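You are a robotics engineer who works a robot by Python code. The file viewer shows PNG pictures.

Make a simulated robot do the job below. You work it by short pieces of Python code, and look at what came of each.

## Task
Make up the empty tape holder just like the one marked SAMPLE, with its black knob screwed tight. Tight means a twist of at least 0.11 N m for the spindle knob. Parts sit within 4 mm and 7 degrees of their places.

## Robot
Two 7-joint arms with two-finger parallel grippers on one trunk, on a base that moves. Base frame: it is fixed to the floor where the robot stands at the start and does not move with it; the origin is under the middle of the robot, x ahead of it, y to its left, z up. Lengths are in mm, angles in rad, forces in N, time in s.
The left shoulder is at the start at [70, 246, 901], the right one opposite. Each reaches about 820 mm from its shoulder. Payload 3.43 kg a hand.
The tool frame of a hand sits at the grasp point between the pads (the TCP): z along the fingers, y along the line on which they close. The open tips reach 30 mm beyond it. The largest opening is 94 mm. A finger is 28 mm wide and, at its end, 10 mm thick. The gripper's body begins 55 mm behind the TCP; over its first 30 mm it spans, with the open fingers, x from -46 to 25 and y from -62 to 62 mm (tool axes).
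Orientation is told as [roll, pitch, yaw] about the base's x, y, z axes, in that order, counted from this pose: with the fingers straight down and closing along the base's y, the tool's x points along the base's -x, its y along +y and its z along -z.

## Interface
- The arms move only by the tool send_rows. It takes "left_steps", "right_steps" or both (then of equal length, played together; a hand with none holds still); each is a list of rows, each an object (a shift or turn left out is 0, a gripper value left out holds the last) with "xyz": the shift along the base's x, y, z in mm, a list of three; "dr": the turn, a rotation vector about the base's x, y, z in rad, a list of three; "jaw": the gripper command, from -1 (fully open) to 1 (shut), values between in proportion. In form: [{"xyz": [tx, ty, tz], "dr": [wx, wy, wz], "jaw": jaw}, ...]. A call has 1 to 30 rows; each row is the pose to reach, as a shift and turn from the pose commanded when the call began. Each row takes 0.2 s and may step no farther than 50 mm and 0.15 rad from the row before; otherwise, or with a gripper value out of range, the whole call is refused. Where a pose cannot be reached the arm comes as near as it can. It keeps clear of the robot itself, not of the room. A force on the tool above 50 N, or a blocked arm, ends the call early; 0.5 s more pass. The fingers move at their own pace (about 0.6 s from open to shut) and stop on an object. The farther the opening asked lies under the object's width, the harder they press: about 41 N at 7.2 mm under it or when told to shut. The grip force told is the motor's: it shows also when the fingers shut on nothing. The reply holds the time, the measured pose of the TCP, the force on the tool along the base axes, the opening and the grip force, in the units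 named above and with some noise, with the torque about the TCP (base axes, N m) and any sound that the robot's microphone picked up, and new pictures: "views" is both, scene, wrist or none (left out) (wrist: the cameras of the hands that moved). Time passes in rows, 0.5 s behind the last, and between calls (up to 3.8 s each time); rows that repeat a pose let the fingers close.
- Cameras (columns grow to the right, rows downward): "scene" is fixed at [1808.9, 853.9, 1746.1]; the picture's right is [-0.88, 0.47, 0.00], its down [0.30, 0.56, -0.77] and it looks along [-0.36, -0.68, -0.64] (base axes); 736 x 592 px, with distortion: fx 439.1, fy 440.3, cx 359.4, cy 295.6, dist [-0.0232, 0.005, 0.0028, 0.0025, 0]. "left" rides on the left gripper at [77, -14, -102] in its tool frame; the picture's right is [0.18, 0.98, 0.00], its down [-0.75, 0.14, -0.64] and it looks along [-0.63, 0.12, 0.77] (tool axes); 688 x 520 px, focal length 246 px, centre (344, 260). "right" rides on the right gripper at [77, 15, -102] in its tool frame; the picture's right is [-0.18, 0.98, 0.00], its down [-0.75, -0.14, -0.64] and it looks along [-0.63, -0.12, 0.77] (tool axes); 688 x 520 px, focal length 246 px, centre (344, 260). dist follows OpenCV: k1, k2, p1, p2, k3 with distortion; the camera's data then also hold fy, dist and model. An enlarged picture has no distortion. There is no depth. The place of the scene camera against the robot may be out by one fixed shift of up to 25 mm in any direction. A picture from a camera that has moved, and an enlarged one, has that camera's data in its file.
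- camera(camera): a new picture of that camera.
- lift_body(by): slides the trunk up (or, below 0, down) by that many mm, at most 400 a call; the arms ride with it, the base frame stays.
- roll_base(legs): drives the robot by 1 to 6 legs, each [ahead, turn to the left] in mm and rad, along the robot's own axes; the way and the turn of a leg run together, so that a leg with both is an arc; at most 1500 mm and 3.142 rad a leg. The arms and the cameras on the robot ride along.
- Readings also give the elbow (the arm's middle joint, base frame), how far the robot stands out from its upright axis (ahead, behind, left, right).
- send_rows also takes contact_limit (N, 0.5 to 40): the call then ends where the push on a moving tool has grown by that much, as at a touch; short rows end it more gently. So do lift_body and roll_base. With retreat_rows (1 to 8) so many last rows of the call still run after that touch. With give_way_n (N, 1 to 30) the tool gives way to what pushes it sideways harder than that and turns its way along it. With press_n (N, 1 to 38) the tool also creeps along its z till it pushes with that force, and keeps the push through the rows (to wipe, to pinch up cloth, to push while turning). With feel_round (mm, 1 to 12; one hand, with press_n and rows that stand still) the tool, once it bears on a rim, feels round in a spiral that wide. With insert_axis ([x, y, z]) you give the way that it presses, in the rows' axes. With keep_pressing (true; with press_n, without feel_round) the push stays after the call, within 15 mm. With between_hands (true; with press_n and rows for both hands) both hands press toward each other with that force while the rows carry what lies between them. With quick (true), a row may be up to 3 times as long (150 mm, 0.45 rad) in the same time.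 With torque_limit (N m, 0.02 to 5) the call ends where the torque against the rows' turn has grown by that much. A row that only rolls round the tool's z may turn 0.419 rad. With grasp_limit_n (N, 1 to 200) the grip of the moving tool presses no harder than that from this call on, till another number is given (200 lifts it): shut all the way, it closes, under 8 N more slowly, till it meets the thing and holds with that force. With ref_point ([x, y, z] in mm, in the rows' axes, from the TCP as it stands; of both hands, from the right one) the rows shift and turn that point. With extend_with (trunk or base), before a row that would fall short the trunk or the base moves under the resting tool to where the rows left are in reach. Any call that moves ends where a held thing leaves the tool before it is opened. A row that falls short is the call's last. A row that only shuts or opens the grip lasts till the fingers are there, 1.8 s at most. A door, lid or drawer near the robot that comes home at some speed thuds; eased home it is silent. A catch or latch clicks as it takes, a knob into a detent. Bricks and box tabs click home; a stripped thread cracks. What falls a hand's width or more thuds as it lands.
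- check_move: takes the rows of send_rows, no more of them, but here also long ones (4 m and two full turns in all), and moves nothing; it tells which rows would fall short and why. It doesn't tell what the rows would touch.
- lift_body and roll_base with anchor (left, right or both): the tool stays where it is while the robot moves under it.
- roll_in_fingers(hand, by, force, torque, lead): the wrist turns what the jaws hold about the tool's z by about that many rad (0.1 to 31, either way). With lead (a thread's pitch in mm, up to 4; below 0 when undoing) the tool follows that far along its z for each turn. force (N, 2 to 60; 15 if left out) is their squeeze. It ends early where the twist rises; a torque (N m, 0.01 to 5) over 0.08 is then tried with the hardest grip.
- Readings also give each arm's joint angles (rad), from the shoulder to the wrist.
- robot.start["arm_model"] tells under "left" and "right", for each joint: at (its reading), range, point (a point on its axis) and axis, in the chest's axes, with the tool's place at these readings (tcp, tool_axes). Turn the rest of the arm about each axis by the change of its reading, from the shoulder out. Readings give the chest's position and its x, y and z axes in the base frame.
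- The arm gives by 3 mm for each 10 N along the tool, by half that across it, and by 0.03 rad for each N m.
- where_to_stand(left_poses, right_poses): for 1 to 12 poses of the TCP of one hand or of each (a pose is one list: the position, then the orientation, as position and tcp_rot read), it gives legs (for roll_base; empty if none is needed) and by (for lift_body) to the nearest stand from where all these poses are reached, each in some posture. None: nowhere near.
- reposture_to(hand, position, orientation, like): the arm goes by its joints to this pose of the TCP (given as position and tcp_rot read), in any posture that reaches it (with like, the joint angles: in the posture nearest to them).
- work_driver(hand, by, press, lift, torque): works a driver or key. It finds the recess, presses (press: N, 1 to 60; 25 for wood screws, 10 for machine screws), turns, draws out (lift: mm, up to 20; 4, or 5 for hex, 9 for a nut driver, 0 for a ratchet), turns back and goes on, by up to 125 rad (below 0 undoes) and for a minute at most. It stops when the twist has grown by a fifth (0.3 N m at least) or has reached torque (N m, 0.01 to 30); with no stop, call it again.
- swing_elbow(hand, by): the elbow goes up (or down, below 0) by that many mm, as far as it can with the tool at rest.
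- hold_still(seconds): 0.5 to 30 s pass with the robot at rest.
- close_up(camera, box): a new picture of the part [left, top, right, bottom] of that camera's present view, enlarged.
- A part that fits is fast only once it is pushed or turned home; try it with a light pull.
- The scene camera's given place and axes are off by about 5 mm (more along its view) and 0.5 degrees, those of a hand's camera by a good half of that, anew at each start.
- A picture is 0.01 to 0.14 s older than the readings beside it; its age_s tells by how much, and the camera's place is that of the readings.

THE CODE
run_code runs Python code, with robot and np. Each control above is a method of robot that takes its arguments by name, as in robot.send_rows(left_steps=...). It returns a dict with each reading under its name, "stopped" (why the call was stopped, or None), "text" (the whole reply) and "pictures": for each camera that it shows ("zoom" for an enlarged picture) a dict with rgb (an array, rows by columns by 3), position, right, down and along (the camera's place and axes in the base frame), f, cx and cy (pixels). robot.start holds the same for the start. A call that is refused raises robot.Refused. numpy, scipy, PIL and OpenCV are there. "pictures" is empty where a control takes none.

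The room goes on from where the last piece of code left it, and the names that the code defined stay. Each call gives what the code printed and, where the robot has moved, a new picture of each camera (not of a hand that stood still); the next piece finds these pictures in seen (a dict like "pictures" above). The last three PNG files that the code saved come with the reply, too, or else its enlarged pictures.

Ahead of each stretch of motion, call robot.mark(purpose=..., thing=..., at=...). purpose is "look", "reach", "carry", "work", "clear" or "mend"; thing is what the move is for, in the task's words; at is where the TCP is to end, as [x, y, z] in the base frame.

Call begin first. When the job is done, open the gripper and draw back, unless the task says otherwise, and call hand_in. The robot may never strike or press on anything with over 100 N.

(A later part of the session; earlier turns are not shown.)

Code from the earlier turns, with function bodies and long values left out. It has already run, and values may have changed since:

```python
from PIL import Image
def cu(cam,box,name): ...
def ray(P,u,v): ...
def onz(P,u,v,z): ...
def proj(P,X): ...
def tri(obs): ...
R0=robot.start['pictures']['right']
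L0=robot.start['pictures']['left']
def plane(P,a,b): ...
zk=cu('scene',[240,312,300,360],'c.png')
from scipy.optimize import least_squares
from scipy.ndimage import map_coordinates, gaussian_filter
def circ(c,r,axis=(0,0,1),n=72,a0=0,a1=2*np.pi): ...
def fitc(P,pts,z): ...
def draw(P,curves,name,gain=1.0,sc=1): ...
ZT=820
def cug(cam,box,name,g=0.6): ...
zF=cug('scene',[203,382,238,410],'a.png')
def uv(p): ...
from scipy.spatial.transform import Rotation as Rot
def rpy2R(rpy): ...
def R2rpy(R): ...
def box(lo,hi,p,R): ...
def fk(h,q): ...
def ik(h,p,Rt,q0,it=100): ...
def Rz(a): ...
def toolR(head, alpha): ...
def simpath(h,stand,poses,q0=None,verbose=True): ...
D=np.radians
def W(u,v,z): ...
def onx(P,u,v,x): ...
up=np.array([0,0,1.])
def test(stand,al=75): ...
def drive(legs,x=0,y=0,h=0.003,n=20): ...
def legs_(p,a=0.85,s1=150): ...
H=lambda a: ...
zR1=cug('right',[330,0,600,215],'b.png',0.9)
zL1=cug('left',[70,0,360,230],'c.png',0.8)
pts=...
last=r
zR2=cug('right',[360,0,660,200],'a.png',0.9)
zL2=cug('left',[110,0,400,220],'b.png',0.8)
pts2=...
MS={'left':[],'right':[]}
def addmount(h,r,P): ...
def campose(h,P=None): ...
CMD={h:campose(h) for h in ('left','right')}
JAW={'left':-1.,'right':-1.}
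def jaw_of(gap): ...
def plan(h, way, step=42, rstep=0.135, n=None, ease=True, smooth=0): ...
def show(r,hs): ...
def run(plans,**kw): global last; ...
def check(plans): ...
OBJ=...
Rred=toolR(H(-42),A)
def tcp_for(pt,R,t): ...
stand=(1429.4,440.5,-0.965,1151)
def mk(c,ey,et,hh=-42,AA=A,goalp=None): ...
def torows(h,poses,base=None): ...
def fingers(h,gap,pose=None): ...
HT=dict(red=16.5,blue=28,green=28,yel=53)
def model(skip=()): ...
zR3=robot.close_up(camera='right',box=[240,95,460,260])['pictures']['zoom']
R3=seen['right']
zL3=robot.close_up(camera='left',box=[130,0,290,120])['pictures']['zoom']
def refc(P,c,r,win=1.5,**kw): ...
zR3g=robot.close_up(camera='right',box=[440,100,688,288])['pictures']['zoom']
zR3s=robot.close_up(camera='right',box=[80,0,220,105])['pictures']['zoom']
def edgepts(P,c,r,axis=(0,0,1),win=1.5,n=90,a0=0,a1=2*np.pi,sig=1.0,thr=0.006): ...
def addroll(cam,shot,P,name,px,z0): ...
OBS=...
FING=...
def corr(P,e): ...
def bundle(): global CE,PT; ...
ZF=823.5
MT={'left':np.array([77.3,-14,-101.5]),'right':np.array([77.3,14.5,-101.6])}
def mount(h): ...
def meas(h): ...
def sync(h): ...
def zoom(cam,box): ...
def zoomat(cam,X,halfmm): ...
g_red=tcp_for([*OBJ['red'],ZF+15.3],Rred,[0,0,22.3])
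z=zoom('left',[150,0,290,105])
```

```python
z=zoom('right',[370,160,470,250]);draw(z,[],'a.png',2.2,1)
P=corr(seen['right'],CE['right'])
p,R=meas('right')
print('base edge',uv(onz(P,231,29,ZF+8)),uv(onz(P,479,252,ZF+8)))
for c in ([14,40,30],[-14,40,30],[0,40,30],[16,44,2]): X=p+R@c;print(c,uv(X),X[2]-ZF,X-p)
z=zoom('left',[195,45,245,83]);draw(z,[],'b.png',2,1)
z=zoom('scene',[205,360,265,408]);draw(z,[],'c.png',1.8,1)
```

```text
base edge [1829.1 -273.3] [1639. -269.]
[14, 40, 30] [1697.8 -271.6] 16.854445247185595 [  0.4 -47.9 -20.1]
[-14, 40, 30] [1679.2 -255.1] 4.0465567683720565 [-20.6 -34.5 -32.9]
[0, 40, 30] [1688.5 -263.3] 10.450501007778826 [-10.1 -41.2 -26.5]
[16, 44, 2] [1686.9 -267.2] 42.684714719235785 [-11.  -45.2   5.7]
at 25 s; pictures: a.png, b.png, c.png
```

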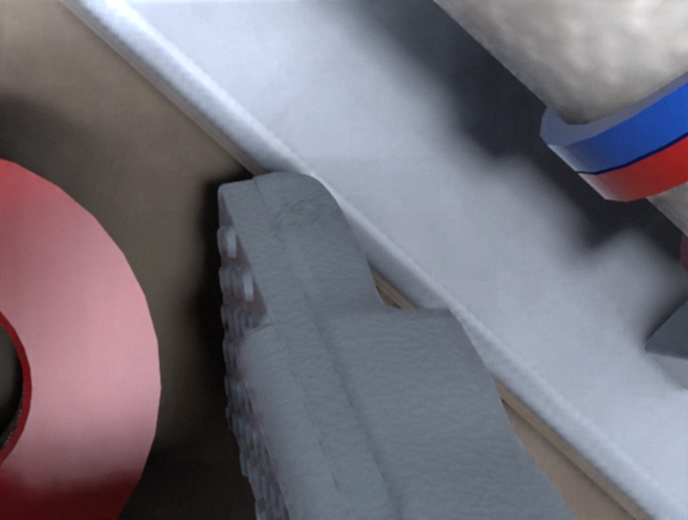

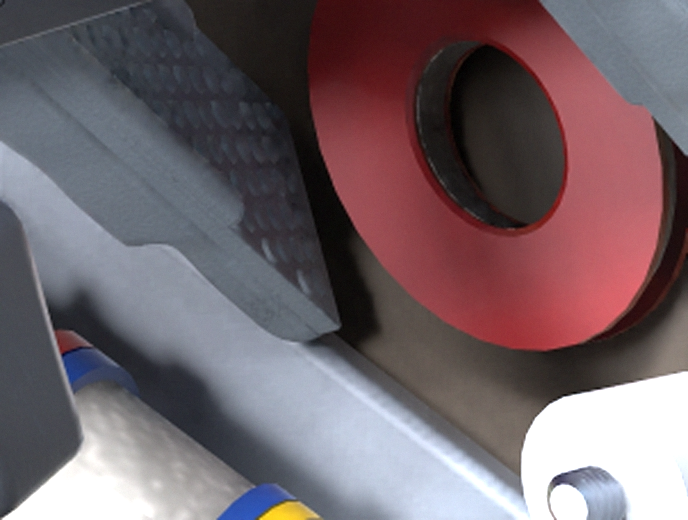

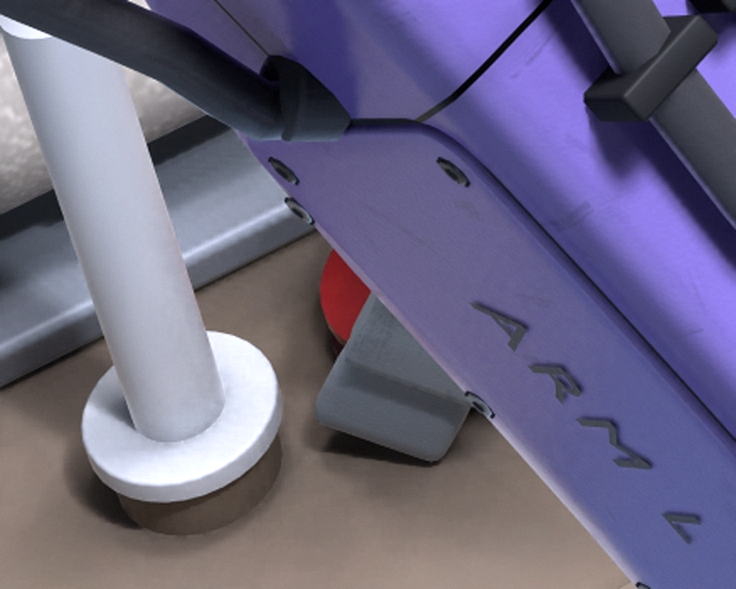

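```python
pc=CMD['right'][0]+up*1.6
robot.mark(purpose="reach",thing="red tape roll",at=pc.tolist())
r=run({'right':[(pc,Rred,jaw_of(54)),(pc,Rred,jaw_of(38)),(pc,Rred,jaw_of(38))]},grasp_limit_n=22)
z=zoom('right',[270,150,430,290]);draw(z,model()+fingers('right',r['right_finger_gap']),'a.png',1.8,1)
def inhand(h,z,guess,r0=24,axis=None):
    # fit top flange circle, known radius -> 3D centre (level assumed), returned in tool frame
    c,rr,n=refc(z,guess,r0,2.0);o=z['position'];c3=o+(c-o)*24/rr
    return c,rr,n,c3
print(inhand('right',z,[*OBJ['red'],ZF+16.5]))
```

```text
t 25.9 stopped None {'left_mean force': [0.28, 0.14, -0.01], 'right_mean force': [0.06, -0.2, 1.3], "right joints allow a turn about the tool's z of": [4.538, -1.571]}
right pos [1719.    51.2  859.7] cmd-err [ 0.5  0.9 -0.6] rot-err [-0.001, -0.002, 0.003] F [0.5, -0.2, 0.5] T [-0.01, 0.02, 0.0] gap 46.9 grip 19.1 q [1.936, 0.171, 0.859, 1.848, -1.738, -0.859, -1.408] elbow [1400.4, -1.4, 1238.1] chest [1428.7, 439.7, 1150.5]
(array([1726.5,   44.9,  840. ]), np.float64(24.04754056839945), 84, array([1726.5,   44.9,  840.3]))
at 26 s; pictures: scene, right, a.png
```

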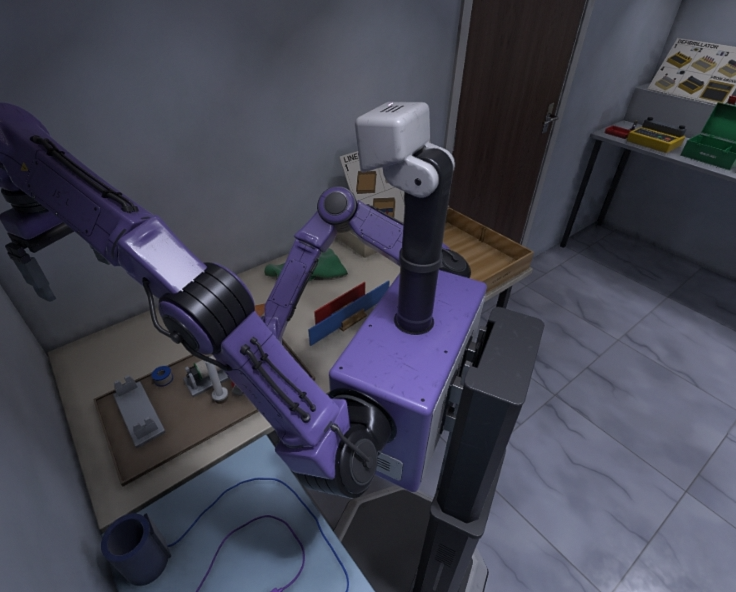

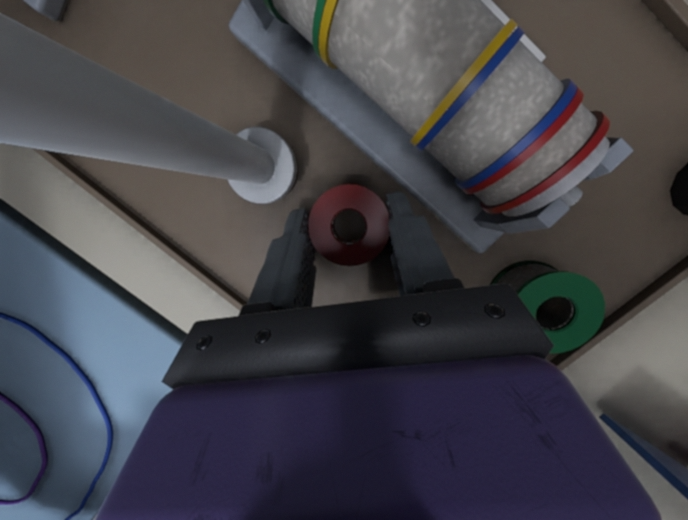

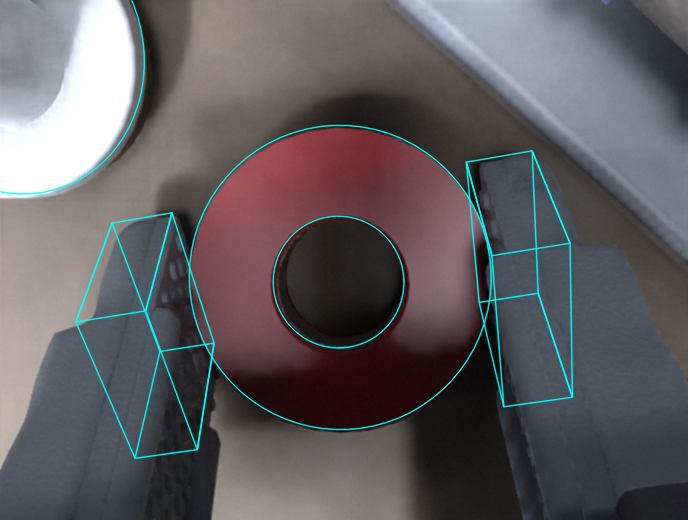

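```python
pc=CMD['right'][0];d=np.r_[OBJ['sp']-[1726.5,44.9],0]
tgt=pc+d+up*165
robot.mark(purpose="carry",thing="red tape roll",at=(pc+d+up*22).tolist())
r=run({'right':plan('right',[(pc+up*150,Rred),(pc+up*178+d*0.25,Rred),(pc+up*178+d*0.75,Rred),(tgt,Rred)],step=28)})
zr=zoom('right',[290,175,410,270]);draw(zr,model(),'a.png',1.5,1)
zl=zoomat('left',[*OBJ['sp'],ZF+170],45);draw(zl,[],'b.png',1.3,1)
zs=zoomat('scene',[*OBJ['sp'],ZF+165],55);draw(zs,[],'c.png',1.5,1)
```

```text
t 28.5 stopped None {"right joints allow a turn about the tool's z of": [3.316, -1.396]}
right pos [1776.3   63.8 1023.1] cmd-err [-0.2  0.2 -2.1] rot-err [-0.0, -0.003, 0.002] F [-0.3, 0.3, 0.6] T [0.0, 0.0, 0.0] gap 46.9 grip 19.4 q [2.187, 0.126, 1.082, 1.696, -1.136, -1.07, -1.723] elbow [1396.8, 37.2, 1308.4] chest [1428.6, 439.5, 1150.0]
at 29 s; pictures: scene, right, a.png, b.png, c.png
```

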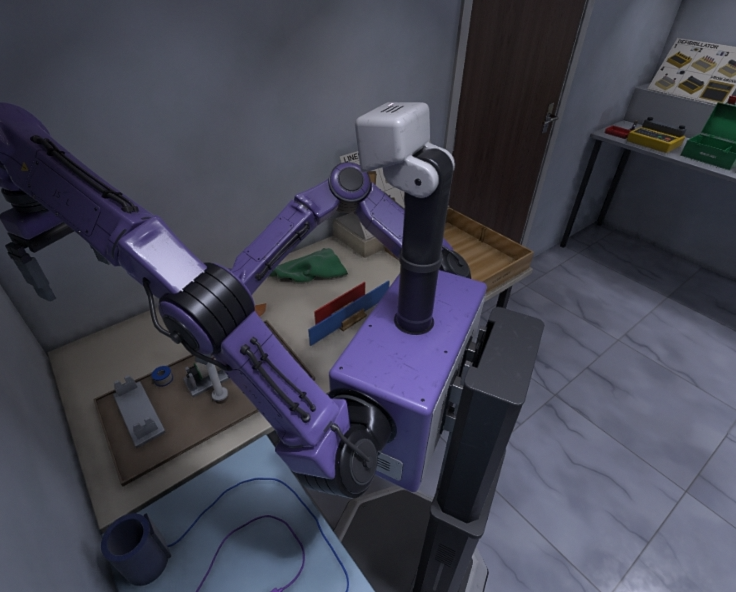

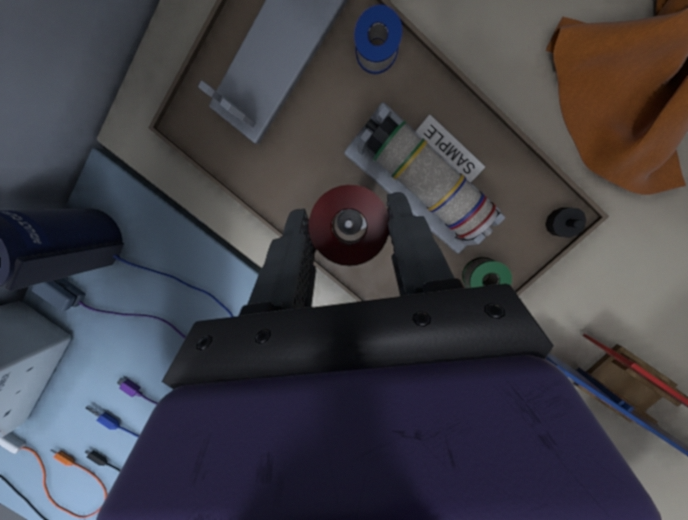

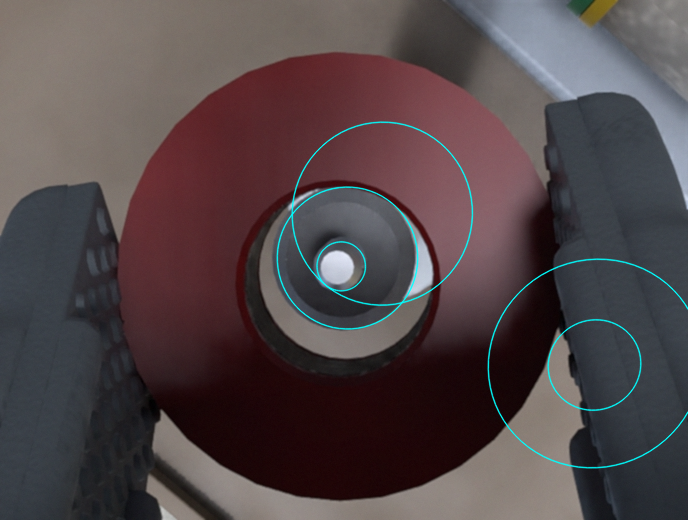

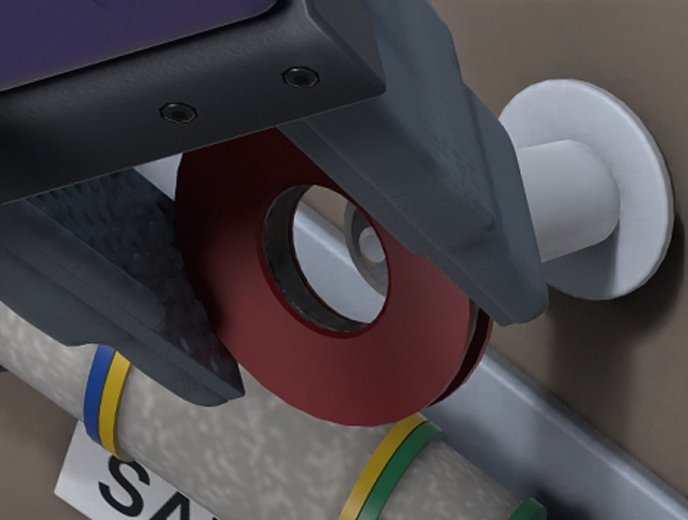

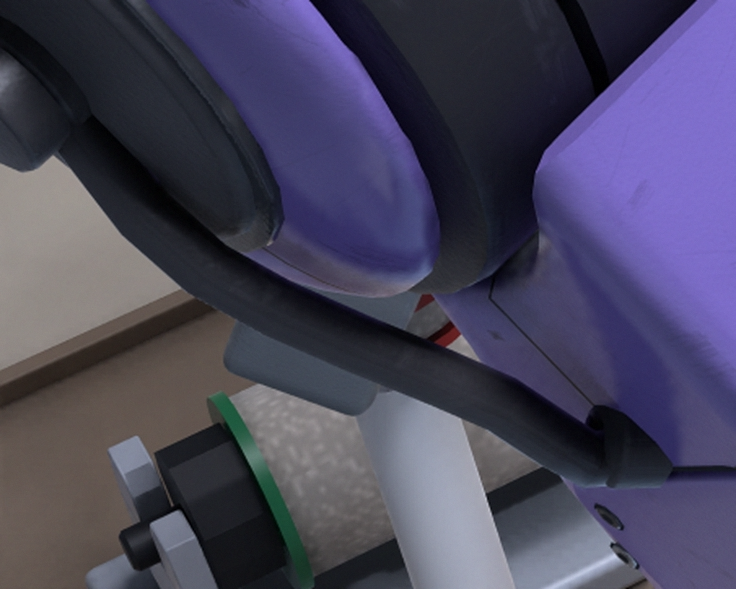

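```python
def align(h,z,ztop,hh,studpx=None):
    c,rr,n,c3=inhand(h,z,[*OBJ['sp'],ztop]);print('roll top',c,round(rr,2),n,c3)
    if studpx is None: s0=np.array([*OBJ['sp'],ZF+158.5])
    else: s0=onz(z,*studpx,ZF+158.5)
    s,rs,ns=refc(z,s0,2.0,0.8,thr=0.003);print('stud',s,round(rs,2),ns)
    b,rb,nb=refc(z,c3-up*hh,10.3,0.9,thr=0.003);print('bore bottom',b,round(rb,2),nb)
    t,rt,nt=refc(z,s-up*12.5,9.2,0.7,thr=0.003);print('spindle',t,round(rt,2),nt)
    draw(z,[circ(c3,24),circ(c3,10.5),circ(c3-up*hh,10.3),circ(s,rs),circ(s-up*12.5,9.2)],'a.png',1.8,2)
    return c3,b,s
c3,b,s=align('right',zr,ZF+16.5+163.5,16.5,(337,267))
```

```text
roll top [1783.9   57.5 1003.5] 23.96 83 [1783.9   57.6 1003.3]
stud [1784.9   58.6  982. ] 2.06 90
bore bottom [1783.8   57.9  986.8] 10.35 76
spindle [1784.9   58.6  969.5] 9.45 84
at 29 s; pictures: a.png
```

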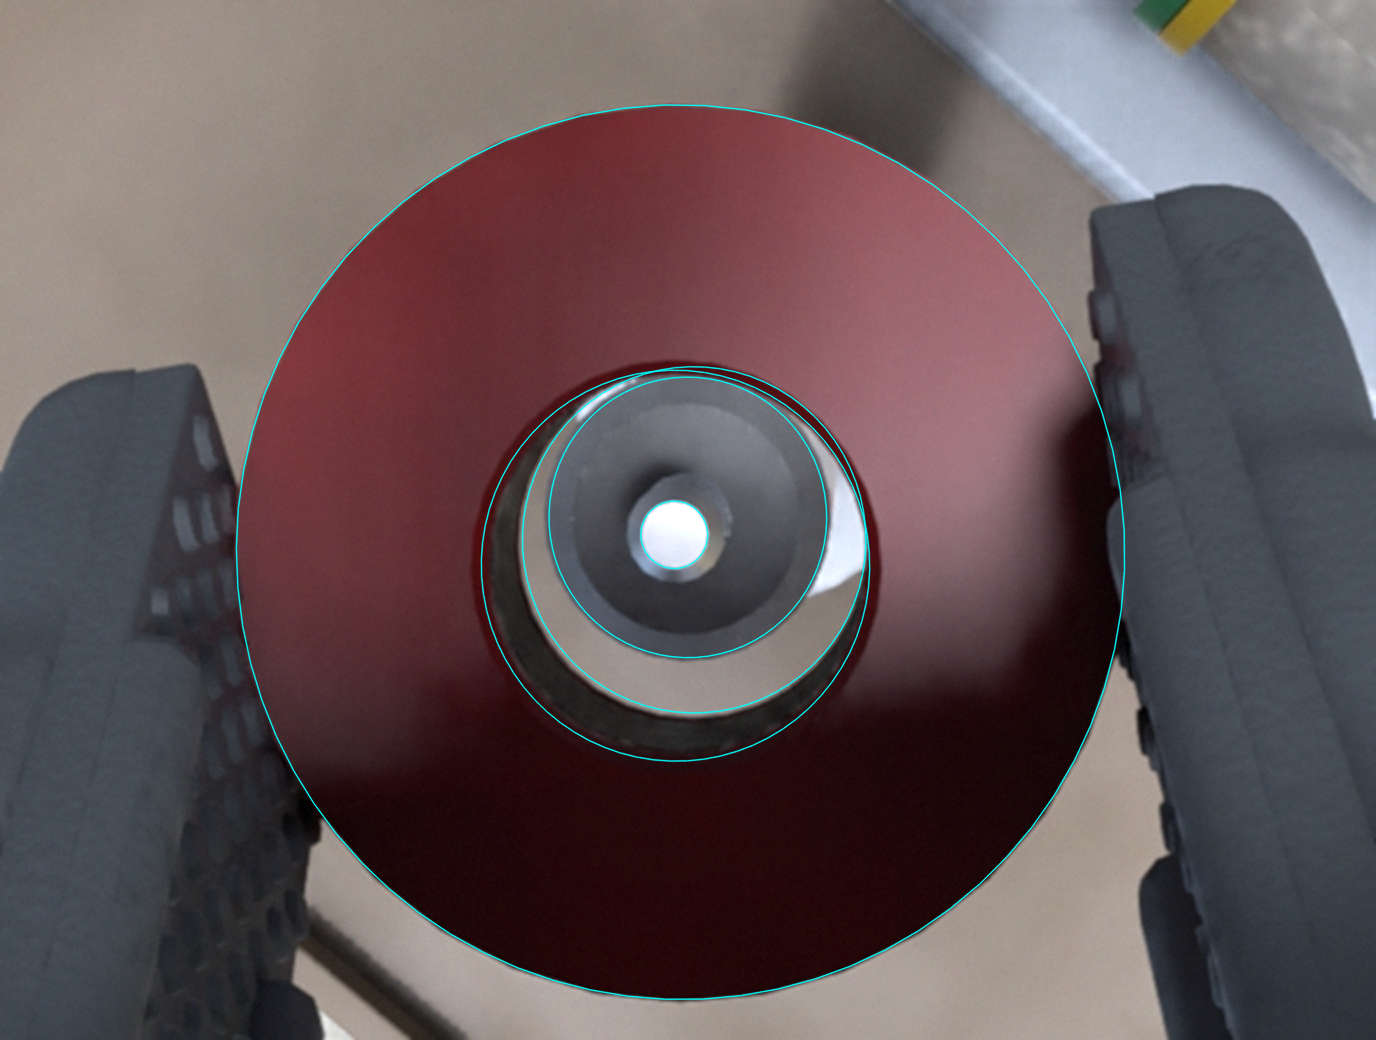

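```python
def lower(h,dxy,dz,lim=7,first=8):
    pc,R=CMD[h];d=np.r_[dxy[:2],0];j=JAW[h]
    zs_=np.r_[first,np.linspace(first,dz-4,max(2,int(np.ceil((dz-4-first)/12))+1))[1:],dz-1.5,dz]
    return run({h:[(pc+d-up*z_,R,j) for z_ in zs_]},contact_limit=lim)
dz=b[2]-(ZF+21+1.0)
robot.mark(purpose="carry",thing="red tape roll",at=(CMD['right'][0]+np.r_[(s-b)[:2],-dz]).tolist())
r=lower('right',s-(b+c3)/2,dz)
zl=zoomat('left',[*OBJ['sp'],ZF+70],70);draw(zl,[],'b.png',1.3,1)
zs=zoomat('scene',[*OBJ['sp'],ZF+50],65);draw(zs,[],'c.png',1.5,1)
```

```text
t 34.9 stopped None {"right joints allow a turn about the tool's z of": [4.538, -1.396]}
right pos [1776.1   63.3  885.8] cmd-err [-1.5 -1.2  1.8] rot-err [-0.0, 0.0, 0.004] F [0.3, 0.6, 0.0] T [0.02, -0.01, 0.03] gap 46.9 grip 19.4 q [1.957, 0.01, 0.911, 1.653, -1.513, -0.867, -1.538] elbow [1440.4, 28.9, 1242.8] chest [1428.9, 439.7, 1150.0]
at 35 s; pictures: scene, right, b.png, c.png
```

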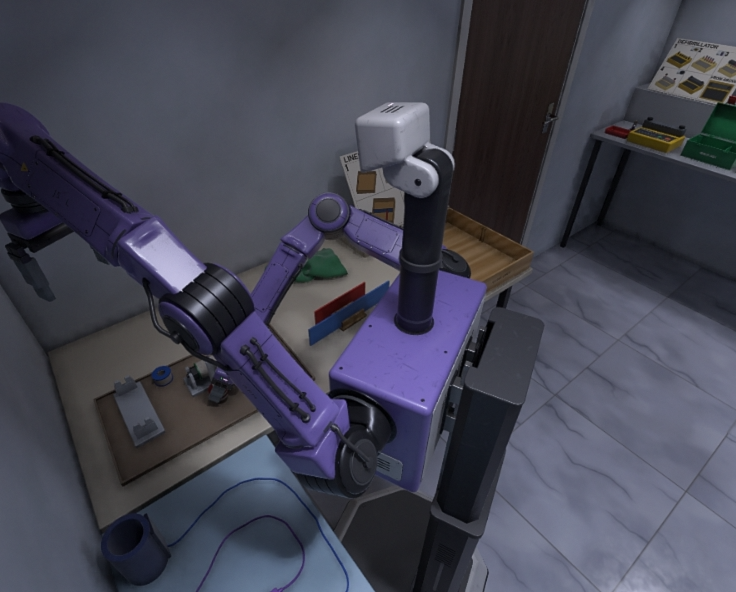

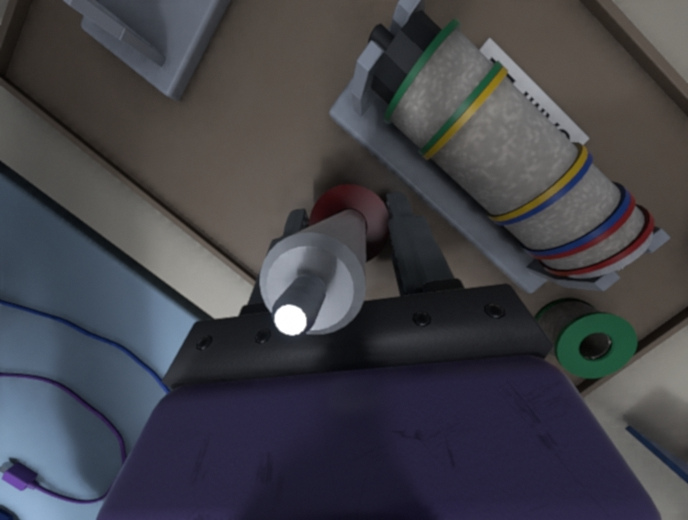

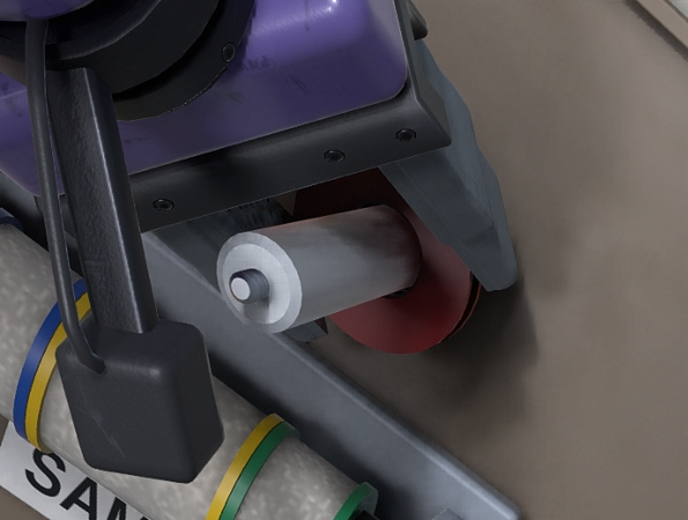

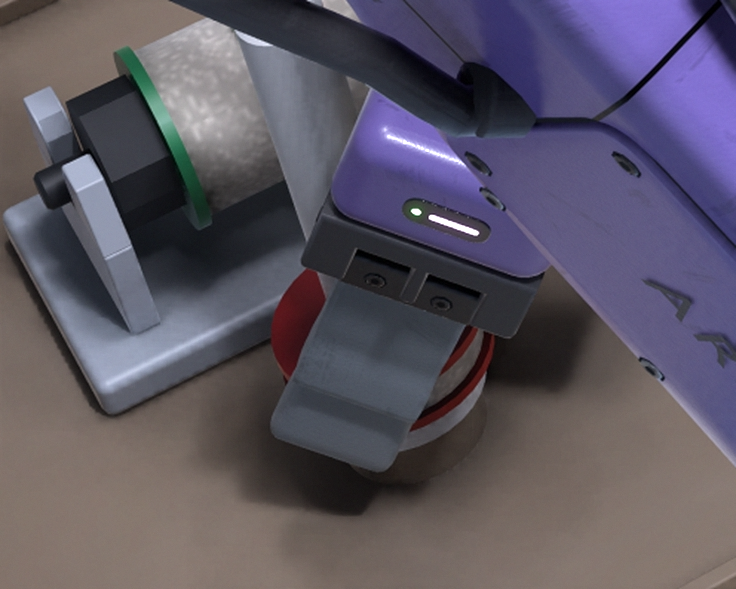

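```python
pc=CMD['right'][0]-up*3
robot.mark(purpose="clear",thing="red tape roll",at=pc.tolist())
r=run({'right':[(pc,Rred,JAW['right']),(pc,Rred,jaw_of(62))]})
Ryel=toolR(H(-50),D(33));g_yel=tcp_for([*OBJ['yel'],ZF+51.7],Ryel,[0,0,20]);pre_y=g_yel-Ryel[:,2]*25+up*30
plr=plan('right',[(pc-Rred[:,2]*85,Rred),((pc-Rred[:,2]*85+pre_y)/2+up*22,Ryel),(pre_y,Ryel)],step=26,smooth=1)
Rbl=toolR(H(-75),D(28));g_bl=tcp_for([*OBJ['blue'],ZF+26],Rbl,[0,0,20]);pre_b=g_bl-Rbl[:,2]*35+up*30
p0,R0c=CMD['left'];h0=np.arctan2(R0c[1,0],R0c[0,0])
way=[]
for s in np.linspace(0,1,9)[1:]:
    p=(1-s)**2*p0+2*s*(1-s)*np.array([1900,-10,1130.])+s*s*pre_b
    way.append((p,toolR(h0+(H(-75)-h0)*s,D(28)*s*s),94+(62-94)*min(1,s*3)))
pll=plan('left',way,rstep=0.14)
check({'left':pll+[(g_bl,Rbl,pll[-1][2])]});check({'right':plr})
simpath('left',stand,[(str(i),w[0],w[1]) for i,w in enumerate(way)]+[('g',g_bl,Rbl)])
print([np.round(p[0]) for p in plr])
```

```text
t 35.5 stopped None {"right joints allow a turn about the tool's z of": [4.538, -1.396]}
right pos [1776.3   64.7  881.3] cmd-err [-1.2  0.2  0.3] rot-err [0.0, -0.003, 0.002] F [0.4, -0.2, -0.1] T [-0.03, 0.02, 0.0] gap 62.1 grip 0.1 q [1.953, 0.007, 0.906, 1.653, -1.522, -0.862, -1.532] elbow [1437.3, 28.4, 1242.0] chest [1428.8, 439.6, 1150.0]
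every row is in reach
every row is in reach
left 0 err 0.2 0.001 [2.61, 0.06, 0.23, 0.82, 0.66, -2.29, 0.55] elbow [1778.6  387.7 1385.3] ext 597
left 1 err 0.1 0.000 [2.52, 0.06, 0.32, 0.88, 0.47, -2.11, 0.1] elbow [1786.   370.4 1370.7] ext 591
left 2 err 0.1 0.000 [2.42, 0.04, 0.41, 0.89, 0.3, -1.98, -0.31] elbow [1792.5  348.8 1350.2] ext 589
left 3 err 0.1 0.000 [2.32, 0.02, 0.48, 0.91, 0.1, -1.83, -0.72] elbow [1795.9  329.6 1329.2] ext 587
left 4 err 0.1 0.000 [2.25, 0.01, 0.53, 0.98, -0.13, -1.62, -1.12] elbow [1799.3  317.3 1312.2] ext 579
left 5 err 0.2 0.000 [2.19, 0.03, 0.58, 1.09, -0.4, -1.35, -1.49] elbow [1807.7  313.  1299.3] ext 565
left 6 err 0.2 0.000 [2.13, 0.08, 0.6, 1.22, -0.7, -1.03, -1.84] elbow [1824.7  314.8 1284.5] ext 546
left 7 err 0.2 0.001 [2.03, 0.18, 0.64, 1.31, -1.0, -0.7, -2.21] elbow [1852.5  321.8 1257.7] ext 532
left g err 0.2 0.000 [1.86, 0.12, 0.62, 1.14, -1.03, -0.63, -2.25] elbow [1847.6  299.  1209.5] ext 558
[array([1771.,   69.,  896.]), array([1763.,   74.,  915.]), array([1753.,   80.,  937.]), array([1739.,   84.,  954.]), array([1718.,   86.,  963.]), array([1693.,   87.,  967.]), array([1670.,   87.,  965.]), array([1647.,   88.,  957.]), array([1627.,   88.,  949.]), array([1614.,   89.,  943.])]
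at 36 s; pictures: scene, right
```

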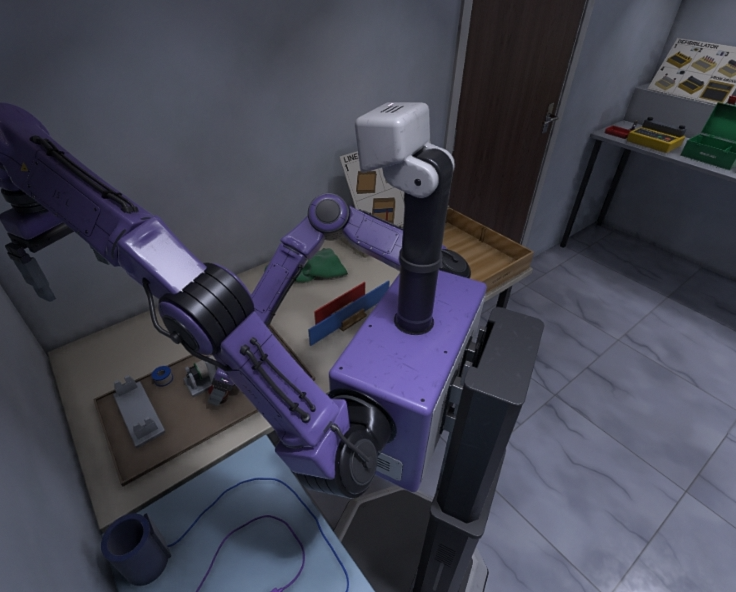

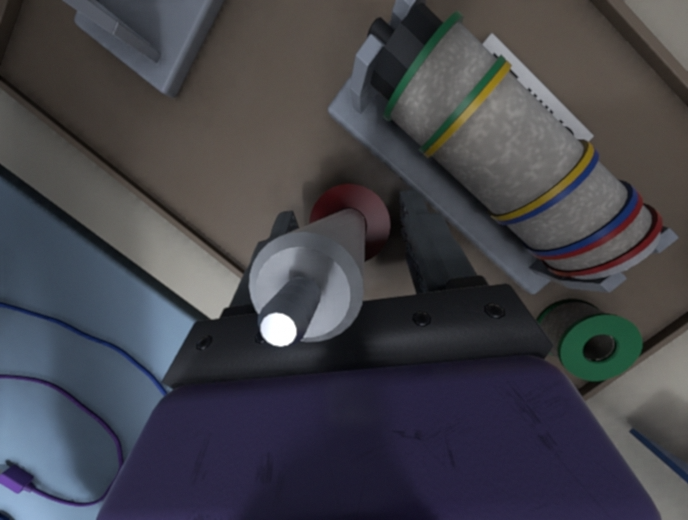

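```python
robot.mark(purpose="reach",thing="yellow tape roll",at=pre_y.tolist())
r=run({'right':plr})
zl=zoomat('left',[*OBJ['sp'],ZF+70],55);draw(zl,[circ([*OBJ['sp'],ZF+37.5],24),circ([*OBJ['sp'],ZF+158.5],2)],'c.png',1.3,1)
zY=zoomat('right',[*OBJ['yel'],ZF+53],45)
robot.mark(purpose="reach",thing="blue tape roll",at=g_bl.tolist())
r=run({'left':pll})
zb=zoomat('left',[*OBJ['blue'],ZF+27],60);draw(zb,model(['red'])+fingers('left',62),'a.png',1.6,1)
print('blue',inhand('left',zb,[*OBJ['blue'],ZF+27.2]))
print('yel',inhand('right',zY,[*OBJ['yel'],ZF+53]))
zs=zoom('scene',[80,230,330,430]);draw(zs,[],'b.png',1.4,1)
```

```text
t 38.2 stopped None {"right joints allow a turn about the tool's z of": [4.014, -2.618]}
right pos [1617.1   88.   942.8] cmd-err [ 3.3 -0.7 -0.2] rot-err [-0.001, -0.003, 0.006] F [-0.9, -0.6, -0.6] T [0.02, -0.02, -0.02] gap 62.1 grip 0.3 q [2.337, 0.318, 0.819, 2.382, -1.803, -0.993, -0.92] elbow [1330.0, 20.7, 1334.2] chest [1428.9, 439.6, 1150.0]
t 43.9 stopped None {"left joints allow a turn about the tool's z of": [0.873, -4.363]}
left pos [1894.6  -51.9  931.6] cmd-err [0.2 2.  3.5] rot-err [-0.0, 0.001, 0.001] F [-1.3, 0.1, 0.0] T [0.01, -0.01, 0.0] gap 62.4 grip 0.0 q [2.046, 0.182, 0.625, 1.319, -0.99, -0.691, -2.208] elbow [1850.2, 324.6, 1259.7] chest [1428.6, 439.7, 1150.2]
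blue (array([1905.6,  -76.3,  850.7]), np.float64(24.222500626014515), 90, array([1905.7,  -76.2,  852.6]))
yel (array([1632.8,   72.6,  876.5]), np.float64(24.087635824854004), 90, array([1632.7,   72.6,  877.2]))
at 44 s; pictures: scene, right, left, c.png, a.png, b.png
```

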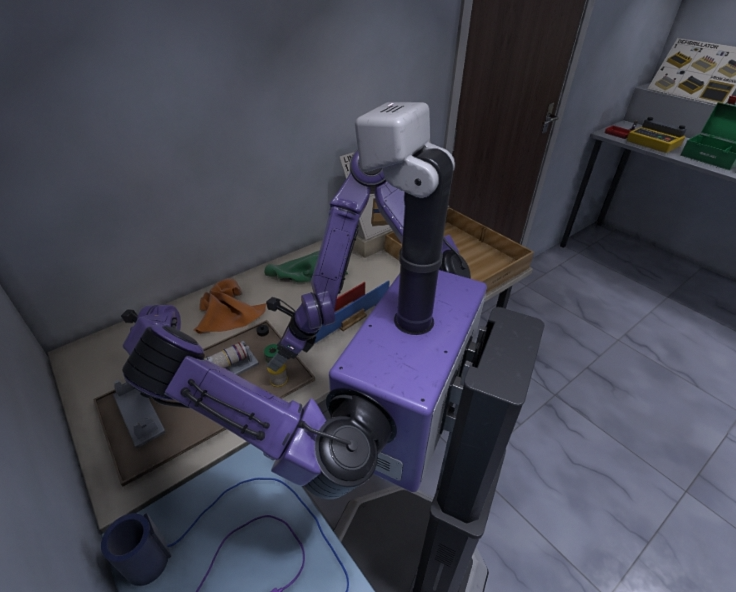

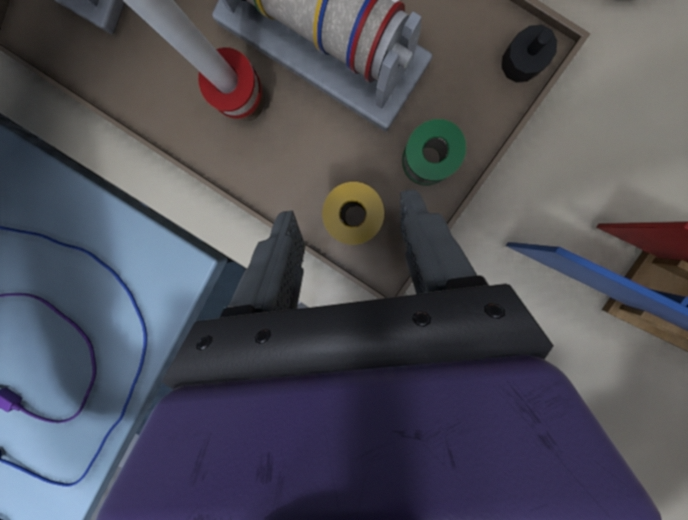

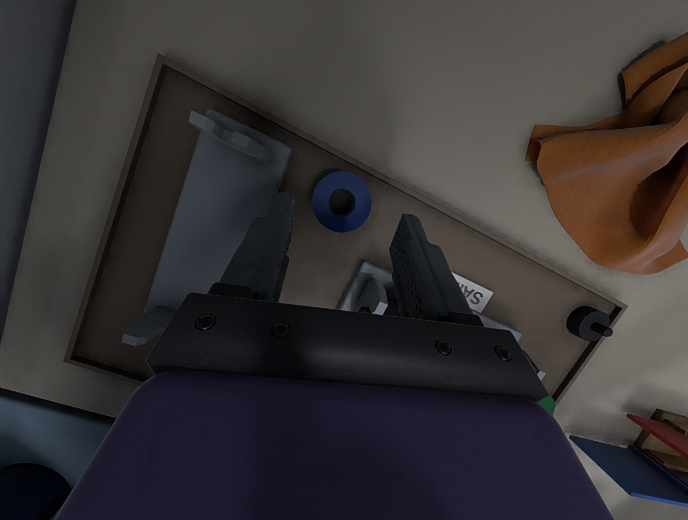

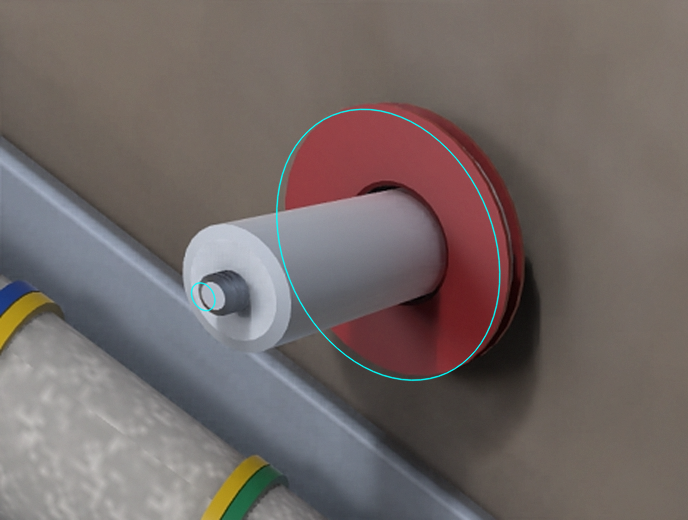

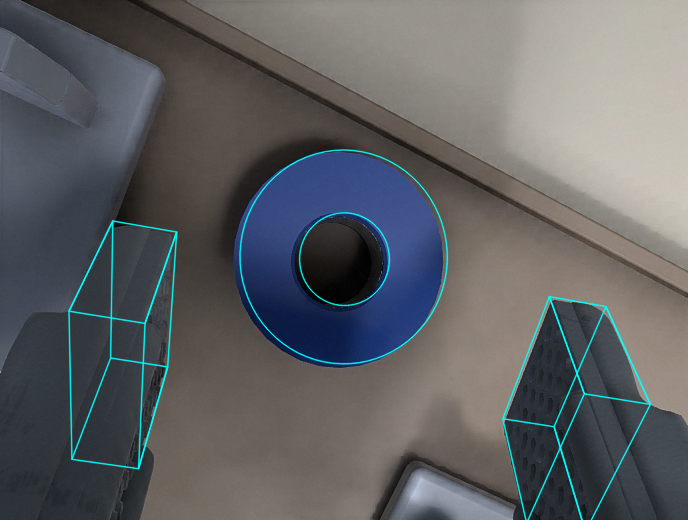

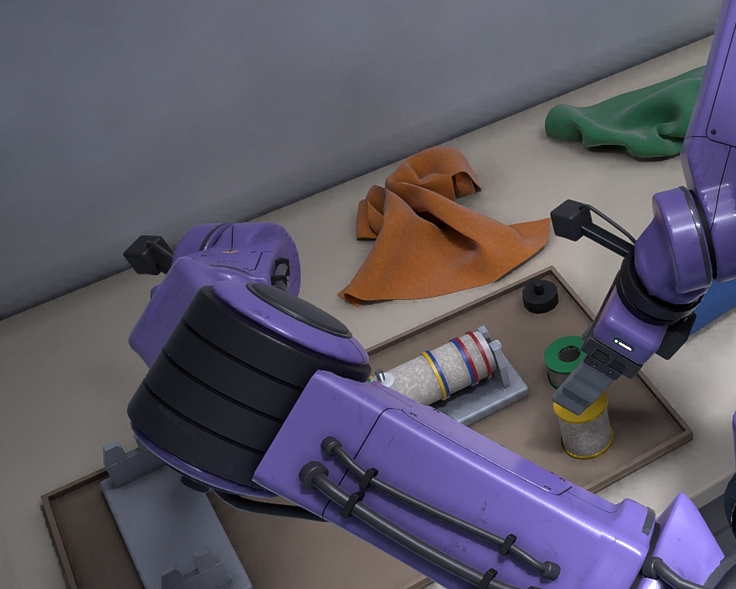

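```python
print(campose('left')[0]-CMD['left'][0],np.array(last['left_position'])-CMD['left'][0],campose('right')[0]-CMD['right'][0],np.array(last['right_position'])-CMD['right'][0])
zCfar=zoom('left',[175,85,305,183]);draw(zCfar,[],'b.png',2,2)
zCall=zoom('left',[60,90,330,370]);draw(zCall,[],'c.png',2,2)
zb=zoomat('left',[*OBJ['blue'],ZF+27],40);c=inhand('left',zb,[1905.6,-76.3,ZF+27.2]);print(c)
OBJ['blue']=(c[0][:2]+[1905.6,-76.3])/2
def fkw(h,r=None):
    r=r or last;p,R,_,_=fk(h,r[h+'_joint angles']);Rb=Rz(-0.9655);return Rb@p+[1428.8,439.7,1150.3],Rb@R
print('fk',fkw('left')[0]-CMD['left'][0],fkw('right')[0]-CMD['right'][0])
g_bl=tcp_for([*OBJ['blue'],ZF+26],Rbl,[0,0,20])
robot.mark(purpose="reach",thing="blue tape roll",at=g_bl.tolist())
pl=plan('left',[(g_bl+up*14-Rbl[:,2]*8,Rbl),(g_bl,Rbl)],step=14,smooth=1)
r=run({'left':pl+[(g_bl,Rbl,jaw_of(58)),(g_bl,Rbl,jaw_of(38)),(g_bl,Rbl,jaw_of(38))]},grasp_limit_n=22)
zb=zoomat('left',[*OBJ['blue'],ZF+27],40);draw(zb,model(['red']),'a.png',1.6,1)
cb=inhand('left',zb,[*OBJ['blue'],ZF+27.2]);print(cb)
```

```text
[0.2 2.  3.5] [0.9 2.8 2.8] [ 3.3 -0.5  0.3] [3.8 1.7 0.3]
(array([1905.5,  -76.3,  850.7]), np.float64(24.22825566365593), 90, array([1905.6,  -76.2,  852.6]))
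fk [1.3 1.7 2.6] [ 3.  -0.6 -0.8]
t 46.7 stopped None {'left_mean force': [0.03, -0.06, 0.26], 'right_mean force': [0.15, 0.26, -0.35], "left joints allow a turn about the tool's z of": [0.873, -4.712]}
left pos [1902.2  -66.3  867.9] cmd-err [0.5 1.4 0.8] rot-err [0.001, 0.0, 0.003] F [-0.4, 0.2, 0.1] T [0.02, 0.0, 0.02] gap 46.8 grip 20.0 q [1.873, 0.119, 0.606, 1.155, -1.016, -0.621, -2.251] elbow [1847.4, 297.2, 1212.8] chest [1428.7, 439.6, 1150.2]
(array([1906.3,  -75.7,  850.7]), np.float64(24.0867012244437), 77, array([1906.4,  -75.7,  851.2]))
at 47 s; pictures: scene, left, b.png, c.png, a.png
```

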